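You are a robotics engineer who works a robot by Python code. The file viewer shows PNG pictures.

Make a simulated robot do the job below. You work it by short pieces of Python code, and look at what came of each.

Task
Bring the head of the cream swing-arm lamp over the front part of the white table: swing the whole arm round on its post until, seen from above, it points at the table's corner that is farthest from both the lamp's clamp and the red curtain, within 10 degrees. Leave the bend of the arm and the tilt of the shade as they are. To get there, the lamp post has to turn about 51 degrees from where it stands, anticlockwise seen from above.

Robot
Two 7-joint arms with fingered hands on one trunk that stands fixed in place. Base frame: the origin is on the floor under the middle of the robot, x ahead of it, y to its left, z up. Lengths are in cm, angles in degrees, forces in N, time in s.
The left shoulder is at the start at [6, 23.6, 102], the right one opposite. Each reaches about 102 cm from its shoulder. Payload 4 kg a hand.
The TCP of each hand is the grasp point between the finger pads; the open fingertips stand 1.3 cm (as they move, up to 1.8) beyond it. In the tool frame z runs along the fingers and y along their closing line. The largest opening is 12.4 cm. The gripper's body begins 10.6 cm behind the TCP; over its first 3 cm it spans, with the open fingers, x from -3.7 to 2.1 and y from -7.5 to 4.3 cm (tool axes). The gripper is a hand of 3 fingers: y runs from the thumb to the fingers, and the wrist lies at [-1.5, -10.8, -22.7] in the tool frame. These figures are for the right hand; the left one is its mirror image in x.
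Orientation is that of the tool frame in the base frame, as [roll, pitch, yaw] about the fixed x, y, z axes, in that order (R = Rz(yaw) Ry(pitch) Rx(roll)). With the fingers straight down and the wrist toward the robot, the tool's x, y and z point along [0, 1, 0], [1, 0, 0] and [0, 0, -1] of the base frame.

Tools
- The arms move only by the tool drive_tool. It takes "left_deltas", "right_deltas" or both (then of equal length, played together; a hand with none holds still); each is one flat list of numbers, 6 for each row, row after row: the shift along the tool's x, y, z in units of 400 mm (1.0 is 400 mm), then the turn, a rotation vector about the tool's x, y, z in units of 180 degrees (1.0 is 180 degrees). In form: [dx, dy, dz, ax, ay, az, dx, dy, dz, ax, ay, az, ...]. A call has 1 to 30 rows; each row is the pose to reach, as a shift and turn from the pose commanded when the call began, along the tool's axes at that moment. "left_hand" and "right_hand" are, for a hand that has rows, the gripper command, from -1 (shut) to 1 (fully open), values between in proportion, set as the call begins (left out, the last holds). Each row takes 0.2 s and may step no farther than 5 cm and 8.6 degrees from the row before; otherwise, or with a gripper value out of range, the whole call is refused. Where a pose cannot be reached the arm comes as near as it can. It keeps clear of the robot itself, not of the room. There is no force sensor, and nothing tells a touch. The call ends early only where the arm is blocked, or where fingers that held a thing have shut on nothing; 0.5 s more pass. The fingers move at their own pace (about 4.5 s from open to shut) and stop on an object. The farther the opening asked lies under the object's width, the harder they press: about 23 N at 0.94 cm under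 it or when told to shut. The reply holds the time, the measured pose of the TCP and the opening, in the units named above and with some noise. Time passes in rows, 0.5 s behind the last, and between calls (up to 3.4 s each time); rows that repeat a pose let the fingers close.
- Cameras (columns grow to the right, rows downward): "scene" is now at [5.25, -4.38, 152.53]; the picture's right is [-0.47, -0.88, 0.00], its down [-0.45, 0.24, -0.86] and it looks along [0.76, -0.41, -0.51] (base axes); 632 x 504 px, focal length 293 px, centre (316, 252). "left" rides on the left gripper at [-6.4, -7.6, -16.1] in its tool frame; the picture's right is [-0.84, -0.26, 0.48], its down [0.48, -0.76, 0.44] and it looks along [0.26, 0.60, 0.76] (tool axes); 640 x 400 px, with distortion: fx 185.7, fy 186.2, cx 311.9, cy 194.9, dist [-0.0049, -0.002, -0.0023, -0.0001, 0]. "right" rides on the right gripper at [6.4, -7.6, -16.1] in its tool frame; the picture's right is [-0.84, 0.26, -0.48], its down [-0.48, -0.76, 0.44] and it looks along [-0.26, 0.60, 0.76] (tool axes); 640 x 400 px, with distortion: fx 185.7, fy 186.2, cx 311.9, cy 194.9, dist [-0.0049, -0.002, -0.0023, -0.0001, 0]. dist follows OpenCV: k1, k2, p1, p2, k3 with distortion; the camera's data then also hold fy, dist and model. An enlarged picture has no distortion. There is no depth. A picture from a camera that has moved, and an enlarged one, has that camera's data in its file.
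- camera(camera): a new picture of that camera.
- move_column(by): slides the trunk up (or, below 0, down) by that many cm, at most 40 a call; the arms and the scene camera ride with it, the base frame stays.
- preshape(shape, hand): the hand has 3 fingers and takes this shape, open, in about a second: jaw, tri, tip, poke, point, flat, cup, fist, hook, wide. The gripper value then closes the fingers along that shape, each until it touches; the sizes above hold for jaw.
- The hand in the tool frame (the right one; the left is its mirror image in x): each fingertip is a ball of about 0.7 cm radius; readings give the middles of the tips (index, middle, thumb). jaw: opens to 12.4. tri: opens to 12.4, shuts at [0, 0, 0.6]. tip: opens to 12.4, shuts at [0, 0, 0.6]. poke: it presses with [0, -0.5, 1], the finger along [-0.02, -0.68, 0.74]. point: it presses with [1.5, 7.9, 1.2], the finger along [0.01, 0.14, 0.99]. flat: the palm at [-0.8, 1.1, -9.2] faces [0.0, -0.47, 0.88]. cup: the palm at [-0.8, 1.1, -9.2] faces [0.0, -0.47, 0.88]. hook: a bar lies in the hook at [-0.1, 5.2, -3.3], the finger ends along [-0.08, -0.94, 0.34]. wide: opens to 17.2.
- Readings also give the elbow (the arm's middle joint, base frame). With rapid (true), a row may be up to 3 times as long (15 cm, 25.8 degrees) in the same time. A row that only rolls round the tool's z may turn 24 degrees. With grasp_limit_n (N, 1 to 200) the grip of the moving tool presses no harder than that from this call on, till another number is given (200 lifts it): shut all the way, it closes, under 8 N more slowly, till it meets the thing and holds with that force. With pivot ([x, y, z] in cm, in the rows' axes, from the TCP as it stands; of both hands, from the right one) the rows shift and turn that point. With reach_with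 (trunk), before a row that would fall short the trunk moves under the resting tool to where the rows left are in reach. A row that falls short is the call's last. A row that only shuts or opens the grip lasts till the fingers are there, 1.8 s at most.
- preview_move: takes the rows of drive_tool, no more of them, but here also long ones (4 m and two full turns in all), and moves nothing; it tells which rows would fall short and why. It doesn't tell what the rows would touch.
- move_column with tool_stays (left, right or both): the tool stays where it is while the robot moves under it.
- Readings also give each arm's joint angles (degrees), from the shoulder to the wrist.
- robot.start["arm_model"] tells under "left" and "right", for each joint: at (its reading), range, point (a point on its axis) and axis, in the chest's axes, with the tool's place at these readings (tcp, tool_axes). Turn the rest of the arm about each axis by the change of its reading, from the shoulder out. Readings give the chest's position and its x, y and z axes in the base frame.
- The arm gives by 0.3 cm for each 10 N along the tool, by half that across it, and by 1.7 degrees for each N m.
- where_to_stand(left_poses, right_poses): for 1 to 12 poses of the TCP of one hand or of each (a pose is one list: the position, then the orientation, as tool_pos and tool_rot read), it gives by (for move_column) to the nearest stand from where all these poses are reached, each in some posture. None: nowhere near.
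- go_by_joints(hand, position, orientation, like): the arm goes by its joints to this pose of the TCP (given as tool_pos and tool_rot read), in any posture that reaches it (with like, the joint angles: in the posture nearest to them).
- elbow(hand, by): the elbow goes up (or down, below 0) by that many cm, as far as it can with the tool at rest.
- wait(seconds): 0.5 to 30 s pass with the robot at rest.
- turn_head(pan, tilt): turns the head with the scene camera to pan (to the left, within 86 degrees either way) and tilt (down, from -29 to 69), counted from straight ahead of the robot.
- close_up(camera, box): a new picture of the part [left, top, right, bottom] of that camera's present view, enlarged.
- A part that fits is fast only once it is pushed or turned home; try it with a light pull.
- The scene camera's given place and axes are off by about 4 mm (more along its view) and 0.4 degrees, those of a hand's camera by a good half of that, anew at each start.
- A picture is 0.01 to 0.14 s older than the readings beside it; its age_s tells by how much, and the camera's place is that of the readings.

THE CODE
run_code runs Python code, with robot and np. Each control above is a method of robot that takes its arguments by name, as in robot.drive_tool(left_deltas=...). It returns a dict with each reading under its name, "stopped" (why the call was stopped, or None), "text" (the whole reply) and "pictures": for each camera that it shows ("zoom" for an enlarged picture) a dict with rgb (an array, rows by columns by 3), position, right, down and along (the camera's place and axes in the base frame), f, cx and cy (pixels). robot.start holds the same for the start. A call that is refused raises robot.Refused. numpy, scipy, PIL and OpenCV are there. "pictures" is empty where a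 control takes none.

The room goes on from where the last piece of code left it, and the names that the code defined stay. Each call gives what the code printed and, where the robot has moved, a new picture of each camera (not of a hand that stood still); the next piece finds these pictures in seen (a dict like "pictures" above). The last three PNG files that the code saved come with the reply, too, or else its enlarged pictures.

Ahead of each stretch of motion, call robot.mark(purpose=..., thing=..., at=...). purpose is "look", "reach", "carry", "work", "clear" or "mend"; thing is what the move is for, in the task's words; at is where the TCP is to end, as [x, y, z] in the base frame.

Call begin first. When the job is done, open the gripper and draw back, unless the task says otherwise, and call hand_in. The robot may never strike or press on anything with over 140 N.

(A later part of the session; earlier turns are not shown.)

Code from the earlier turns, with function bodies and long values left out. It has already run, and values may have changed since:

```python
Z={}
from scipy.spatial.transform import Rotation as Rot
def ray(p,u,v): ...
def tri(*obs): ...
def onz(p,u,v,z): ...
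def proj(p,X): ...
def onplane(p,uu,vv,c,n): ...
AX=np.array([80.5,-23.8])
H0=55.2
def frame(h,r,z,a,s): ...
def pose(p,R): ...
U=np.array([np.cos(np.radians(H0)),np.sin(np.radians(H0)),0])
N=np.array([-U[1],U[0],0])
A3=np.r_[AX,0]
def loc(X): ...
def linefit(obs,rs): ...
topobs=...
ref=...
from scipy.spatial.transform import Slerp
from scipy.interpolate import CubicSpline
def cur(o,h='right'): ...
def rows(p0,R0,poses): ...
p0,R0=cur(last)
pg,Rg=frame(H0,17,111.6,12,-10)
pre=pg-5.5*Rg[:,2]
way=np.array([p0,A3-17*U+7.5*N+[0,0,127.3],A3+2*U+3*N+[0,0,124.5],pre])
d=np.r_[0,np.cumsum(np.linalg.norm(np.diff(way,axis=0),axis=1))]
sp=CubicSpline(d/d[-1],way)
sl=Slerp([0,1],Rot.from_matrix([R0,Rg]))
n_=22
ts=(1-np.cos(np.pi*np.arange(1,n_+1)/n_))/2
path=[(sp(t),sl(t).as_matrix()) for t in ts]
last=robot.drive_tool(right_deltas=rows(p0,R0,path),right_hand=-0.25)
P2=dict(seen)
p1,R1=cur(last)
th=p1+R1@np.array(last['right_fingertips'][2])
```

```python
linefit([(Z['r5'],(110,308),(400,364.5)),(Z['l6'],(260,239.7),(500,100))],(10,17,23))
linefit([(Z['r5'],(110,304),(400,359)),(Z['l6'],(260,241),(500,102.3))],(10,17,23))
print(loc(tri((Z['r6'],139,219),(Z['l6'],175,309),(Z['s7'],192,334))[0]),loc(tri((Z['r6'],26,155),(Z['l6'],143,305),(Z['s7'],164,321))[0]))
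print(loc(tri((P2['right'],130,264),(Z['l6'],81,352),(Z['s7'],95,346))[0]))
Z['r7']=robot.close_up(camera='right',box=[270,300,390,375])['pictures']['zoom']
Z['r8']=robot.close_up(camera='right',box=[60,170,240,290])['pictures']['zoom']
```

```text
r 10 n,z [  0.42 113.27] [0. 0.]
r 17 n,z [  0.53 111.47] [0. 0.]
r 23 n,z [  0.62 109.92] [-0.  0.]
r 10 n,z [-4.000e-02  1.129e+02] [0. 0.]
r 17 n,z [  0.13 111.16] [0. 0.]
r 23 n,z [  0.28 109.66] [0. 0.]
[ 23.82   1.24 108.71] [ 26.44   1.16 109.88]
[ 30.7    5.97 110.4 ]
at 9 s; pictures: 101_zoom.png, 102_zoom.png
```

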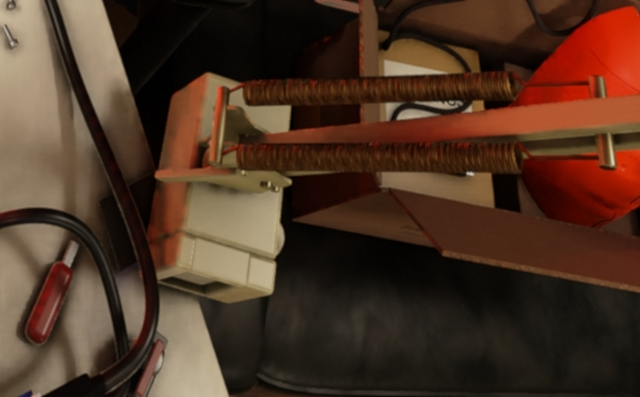

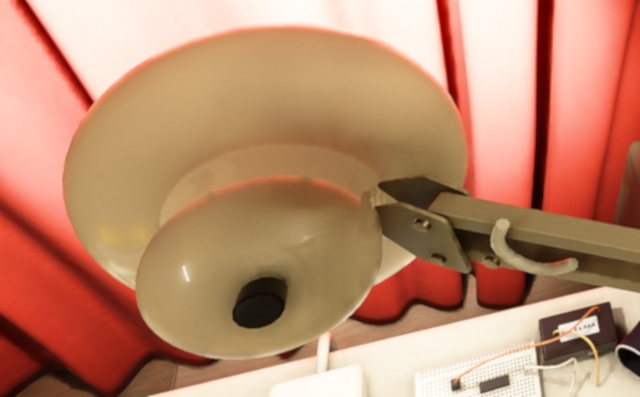

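```python
for i in range(4):
    o=robot.camera(camera='right');p=o['pictures']['right']
    print([k for k in o if k not in('pictures','text')],p['position'],(p['position']-R1@[6.4,-7.6,-16.1]).round(2))
print(robot.preview_move(right_deltas=[0,0,0,0,0,0])['text'])
print([ (p1+R1@np.array(t)).round(2) for t in last['right_fingertips']])
```

```text
['stopped', 'taken'] [ 82.    -0.74 132.32] [ 88.63 -10.11 117.28]
['stopped', 'taken'] [ 82.    -0.74 132.32] [ 88.63 -10.11 117.28]
['stopped', 'taken'] [ 82.    -0.74 132.32] [ 88.63 -10.11 117.28]
['stopped', 'taken'] [ 82.    -0.74 132.32] [ 88.63 -10.11 117.28]
every row is in reach
right fingertips at the last pose, as now bent (base frame): [[91.6, -11.1, 117.5], [90.6, -12.5, 117.2], [86.4, -8.2, 115.9]]
[array([ 91.45, -11.07, 117.63]), array([ 90.56, -12.5 , 117.34]), array([ 86.31,  -8.15, 116.07])]
at 9 s; pictures: scene
```

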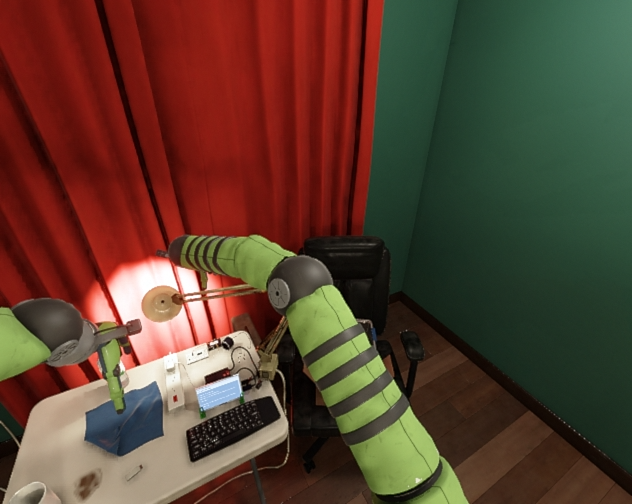

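```python
HG=55.7
pc=np.array([88.62,-10.02,117.25])
pg,Rg=frame(HG,17,111.35,12,-10)
sl=Slerp([0,1],Rot.from_matrix([R1,Rg]))
ts=(1-np.cos(np.pi*np.arange(1,8)/7))/2
robot.mark(purpose='reach',thing='arm of the cream swing-arm lamp',at=[float(v) for v in pg.round(1)])
last=robot.drive_tool(right_deltas=rows(pc,R1,[(pc+(pg-pc)*t,sl(t).as_matrix()) for t in ts]),right_hand=-0.55)
print(last['stopped'],last['right_tool_pos'],last['right_tool_rot'],last['right_width'],pose(pg,Rg))
if last['stopped'] is None and np.linalg.norm(np.array(last['right_tool_pos'])-pg)<0.45:
    last=robot.drive_tool(right_deltas=[0]*6,right_hand=-1,grasp_limit_n=10)
print(last['text'])
Z['r9']=robot.close_up(camera='right',box=[220,170,380,270])['pictures']['zoom']
Z['l7']=robot.close_up(camera='left',box=[295,15,495,140])['pictures']['zoom']
```

```text
None [90.06, -9.76, 111.41] [168.1, -10.3, 56.1] 2.89 [90.08, -9.76, 111.35, 168.0, -10.0, 55.7]
time_s: 13.1
left_tool_pos: [54.73, 11.34, 123.22]
left_tool_rot: [-180.0, 0.0, 90.0]
left_width: 12.36
left_shape: jaw
left_fingertips: [[-0.81, 6.85, 0.45], [0.83, 6.91, 0.45], [0.0, -6.89, 0.25]]
left_joint angles: [-25.2, 9.2, 0.9, 118.8, -57.1, 37.6, 61.8]
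left_elbow: [15.37, 32.66, 160.04]
right_tool_pos: [90.06, -9.74, 111.33]
right_tool_rot: [167.9, -10.4, 56.0]
right_width: 1.15
right_shape: jaw
right_fingertips: [[0.76, 0.53, 0.47], [-0.87, 0.22, 0.31], [-0.02, -1.74, 0.88]]
right_joint angles: [-17.3, 60.6, -2.0, 57.3, -72.7, 45.8, 94.1]
right_elbow: [41.16, -19.01, 140.88]
right joints allow a turn about the tool's z of: [30.0, -100.0]
trunk travel left (down, up): [-58.3, 0.7]
chest position: [0.27, 0.06, 121.96]
chest axes: [[1.0, 0.0, -0.0025], [0.0, 1.0, -0.0004], [0.0025, 0.0004, 1.0]]
head pan, tilt: [-28.1, 30.5]
at 13 s; pictures: scene, right, 111_zoom.png, 112_zoom.png
```

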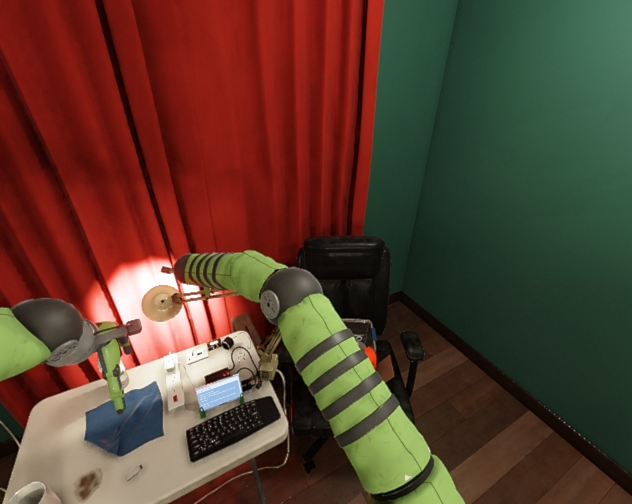

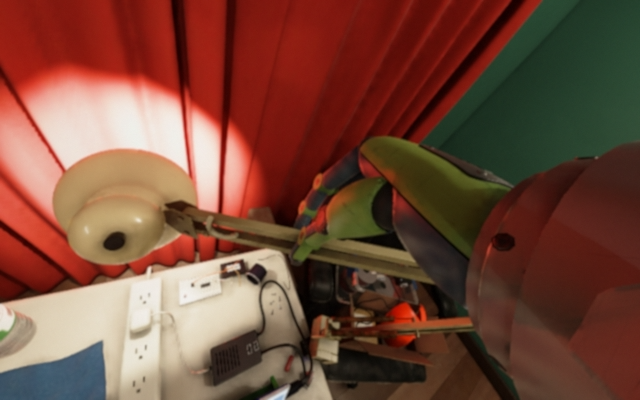

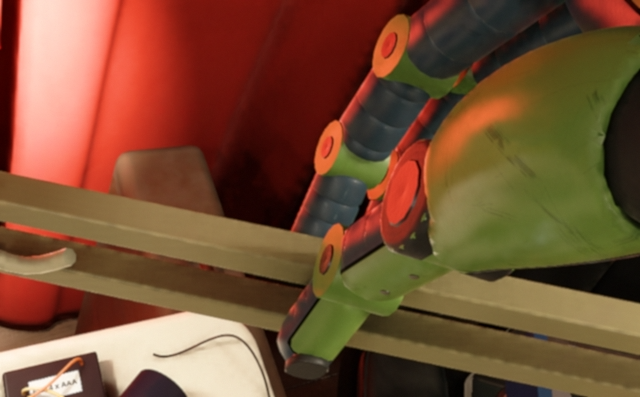

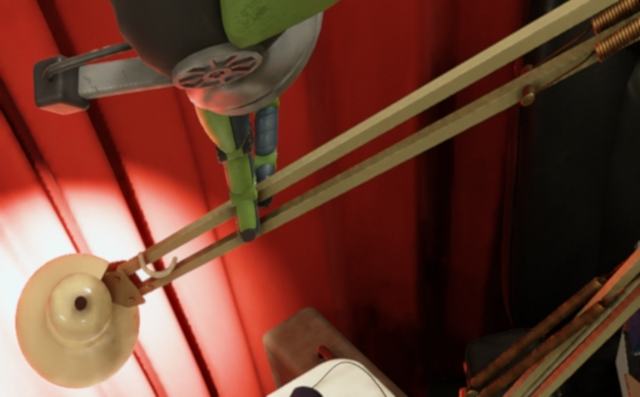

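```python
HE=107.7
ts=(1-np.cos(np.pi*np.arange(1,23)/22))/2
arc=[frame(HG+(HE-HG)*t,17,111.35,12,-10) for t in ts]
robot.mark(purpose='work',thing='arm of the cream swing-arm lamp',at=[float(v) for v in arc[-1][0].round(1)])
last=robot.drive_tool(right_deltas=rows(pg,Rg,arc))
print(last['text']);print(pose(*arc[-1]))
```

```text
time_s: 18.0
left_tool_pos: [54.72, 11.31, 123.22]
left_tool_rot: [-180.0, 0.0, 90.0]
left_width: 12.36
left_shape: jaw
left_fingertips: [[-0.81, 6.85, 0.45], [0.83, 6.91, 0.45], [0.0, -6.89, 0.25]]
left_joint angles: [-25.2, 9.2, 0.9, 118.8, -57.1, 37.6, 61.7]
left_elbow: [15.37, 32.66, 160.04]
right_tool_pos: [75.42, -7.64, 111.55]
right_tool_rot: [167.5, -10.1, 107.7]
right_width: 0.56
right_shape: jaw
right_fingertips: [[0.78, 0.75, 0.57], [-0.89, 0.24, 0.67], [-0.03, -1.63, 0.84]]
right_joint angles: [-0.5, 38.2, 12.1, 96.5, -78.0, 6.7, 61.1]
right_elbow: [33.6, -32.52, 149.63]
right joints allow a turn about the tool's z of: [160.0, 0.0]
trunk travel left (down, up): [-58.3, 0.7]
chest position: [0.22, 0.03, 121.94]
chest axes: [[1.0, 0.0, -0.0021], [0.0, 1.0, -0.0002], [0.0021, 0.0002, 1.0]]
head pan, tilt: [-28.1, 30.5]
[75.33, -7.6, 111.35, 168.0, -10.0, 107.7]
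at 18 s; pictures: scene, right
```

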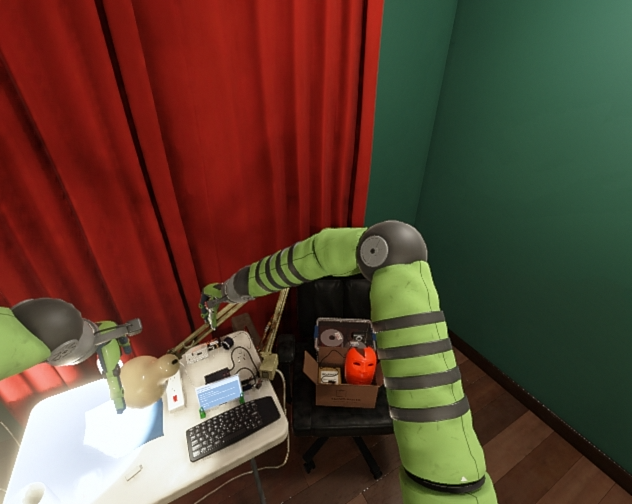

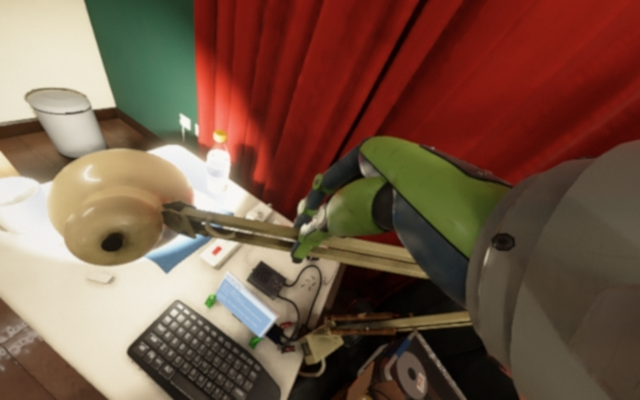

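```python
P3=dict(seen)
Z['r10']=robot.close_up(camera='right',box=[35,135,255,275])['pictures']['zoom']
Z['s8']=robot.close_up(camera='scene',box=[105,270,305,430])['pictures']['zoom']
L3=robot.camera(camera='left')['pictures']['left']
Z['l8']=robot.close_up(camera='left',box=[270,90,510,240])['pictures']['zoom']
```

```text
at 18 s; pictures: 116_zoom.png, 117_zoom.png, 119_zoom.png
```

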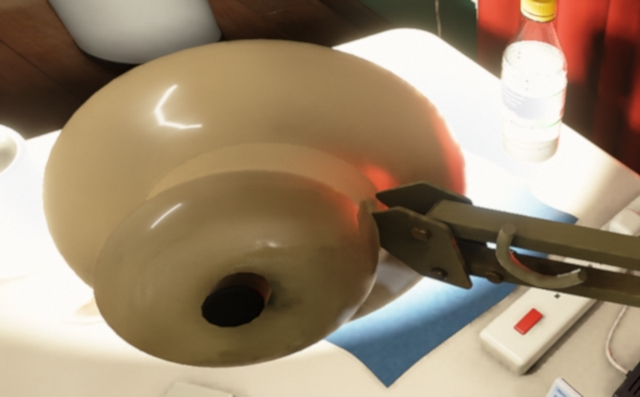

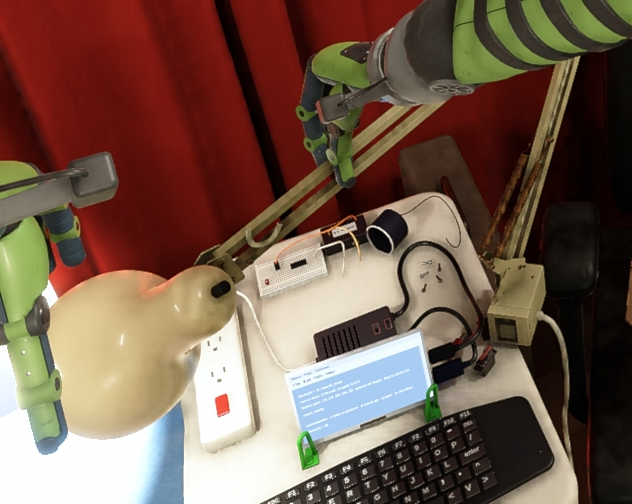

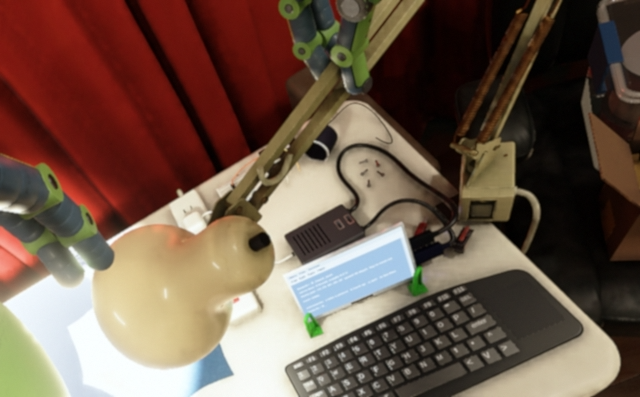

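```python
def pol(X): d=X[:2]-AX;return np.array([np.hypot(*d),np.degrees(np.arctan2(d[1],d[0])),X[2]]).round(1)
sw0=tri((P2['right'],130,264),(Z['l6'],81,352),(Z['s7'],95,346))[0]
u0=tri((Z['r6'],139,219),(Z['l6'],175,309),(Z['s7'],192,334))[0]
sw1=tri((Z['r10'],232,306),(Z['s8'],225,287),(Z['l8'],263,240));u1=tri((Z['r10'],580,275),(Z['s8'],279,226),(Z['l8'],289,157))
print(pol(sw0),pol(sw1[0]),sw1);print(pol(u0),pol(u1[0]),u1)
print('corner',pol(np.array([54.7,53.8,74])),pol(np.array([56.3,52.8,74])))
pe,Re=arc[-1]
up=pe-7*Re[:,2];end=np.array([62,-24,128.5])
Rend=Rot.from_euler('xyz',[175,-4,97],degrees=True).as_matrix()
way=np.array([pe,pe-3.5*Re[:,2],up,[70.5,-12.5,124.5],end])
d=np.r_[0,np.cumsum(np.linalg.norm(np.diff(way,axis=0),axis=1))];sp=CubicSpline(d/d[-1],way)
sl=Slerp([0,1],Rot.from_matrix([Re,Rend]))
ts=(1-np.cos(np.pi*np.arange(1,17)/16))/2
back=[(sp(t),sl(max(0,(t-.2)/.8)).as_matrix()) for t in ts]
for p,R in back[::2]: print(p.round(1))
print(robot.preview_move(right_deltas=rows(pe,Re,back))['text'])
```

```text
[ 31.3  66.2 110.4] [ 31.  117.9 110.6] (array([ 66.01,   3.56, 110.62]), [0.09, 0.17, 0.13])
[ 23.9  58.2 108.7] [ 23.7 108.3 108.4] (array([ 73.04,  -1.26, 108.36]), [0.1, 0.22, 0.2])
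corner [ 81.8 108.4  74. ] [ 80.3 107.5  74. ]
[ 75.3  -7.7 111.6]
[ 74.9  -8.2 113.8]
[ 74.4  -9.1 117.8]
[ 72.3 -11.  122.4]
[ 68.7 -14.1 126.1]
[ 65.1 -18.  128.1]
[ 62.9 -21.6 128.7]
[ 62.1 -23.7 128.5]
every row is in reach
right fingertips at the last pose, as now bent (base frame): [[62.7, -23.2, 127.9], [62.5, -24.9, 127.7], [60.4, -24.2, 127.4]]
at 18 s; pictures: scene
```

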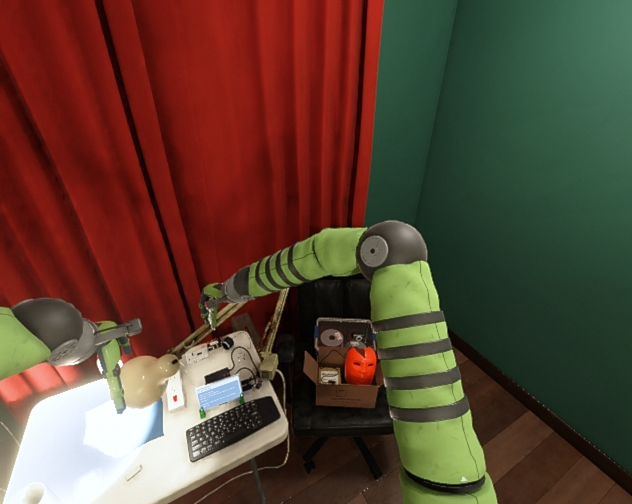

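```python
robot.mark(purpose='clear',thing='arm of the cream swing-arm lamp',at=[float(v) for v in end])
last=robot.drive_tool(right_deltas=rows(pe,Re,[(pe,Re)]*4+back),right_hand=1)
print(last['text'])
Z['s9']=robot.close_up(camera='scene',box=[105,255,325,430])['pictures']['zoom']
Z['l9']=robot.close_up(camera='left',box=[270,90,510,240])['pictures']['zoom']
```

```text
time_s: 25.3
left_tool_pos: [54.65, 11.29, 123.2]
left_tool_rot: [-180.0, 0.0, 90.0]
left_width: 12.36
left_shape: jaw
left_fingertips: [[-0.81, 6.85, 0.45], [0.83, 6.91, 0.45], [0.0, -6.89, 0.25]]
left_joint angles: [-25.1, 9.4, 0.8, 118.7, -57.2, 37.5, 61.8]
left_elbow: [15.41, 32.6, 160.05]
right_tool_pos: [62.1, -24.12, 128.45]
right_tool_rot: [174.9, -4.3, 97.1]
right_width: 11.76
right_shape: jaw
right_fingertips: [[0.83, 6.79, 0.48], [-0.92, 6.93, 0.53], [0.03, -6.91, 0.12]]
right_joint angles: [31.4, 8.1, 41.4, 107.0, -36.3, 30.7, 20.3]
right_elbow: [14.45, -39.37, 157.97]
right joints allow a turn about the tool's z of: [160.0, -140.0]
trunk travel left (down, up): [-58.3, 0.7]
chest position: [0.13, -0.13, 121.98]
chest axes: [[1.0, 0.0, -0.0015], [0.0, 1.0, 0.0003], [0.0015, -0.0003, 1.0]]
head pan, tilt: [-28.1, 30.5]
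at 25 s; pictures: scene, right, 123_zoom.png, 124_zoom.png
```

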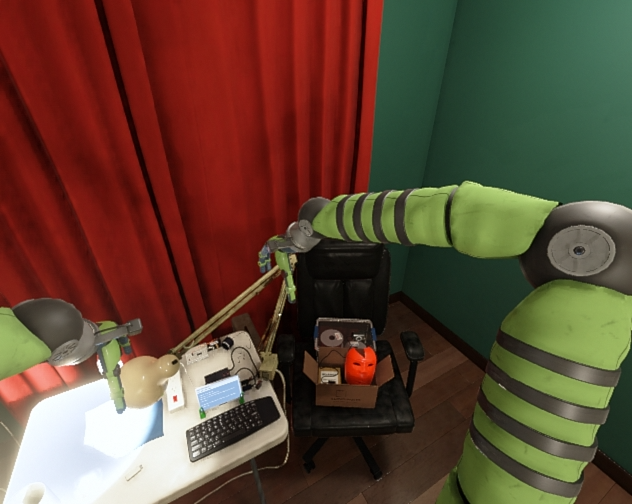

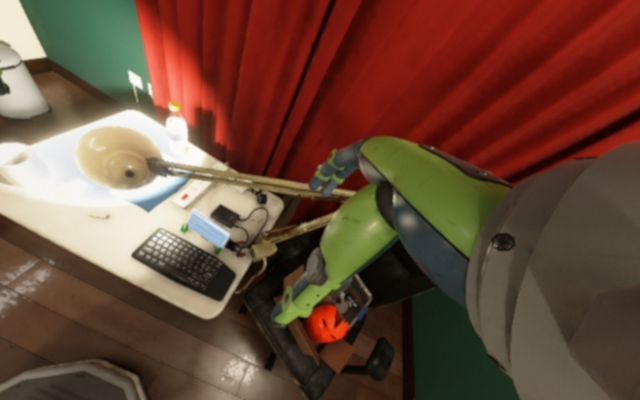

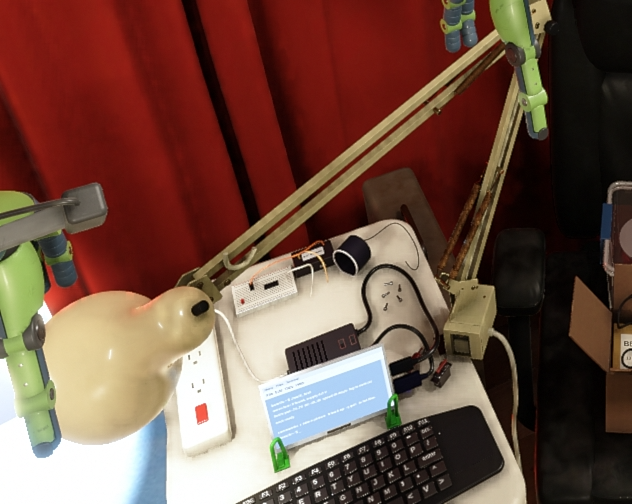

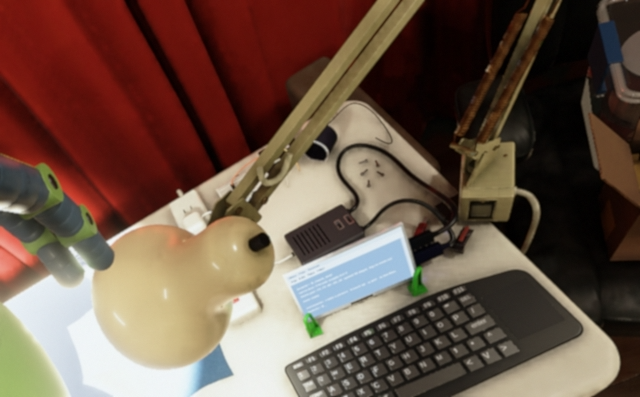

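Request:
hand_in()

```text
Handed in.
```

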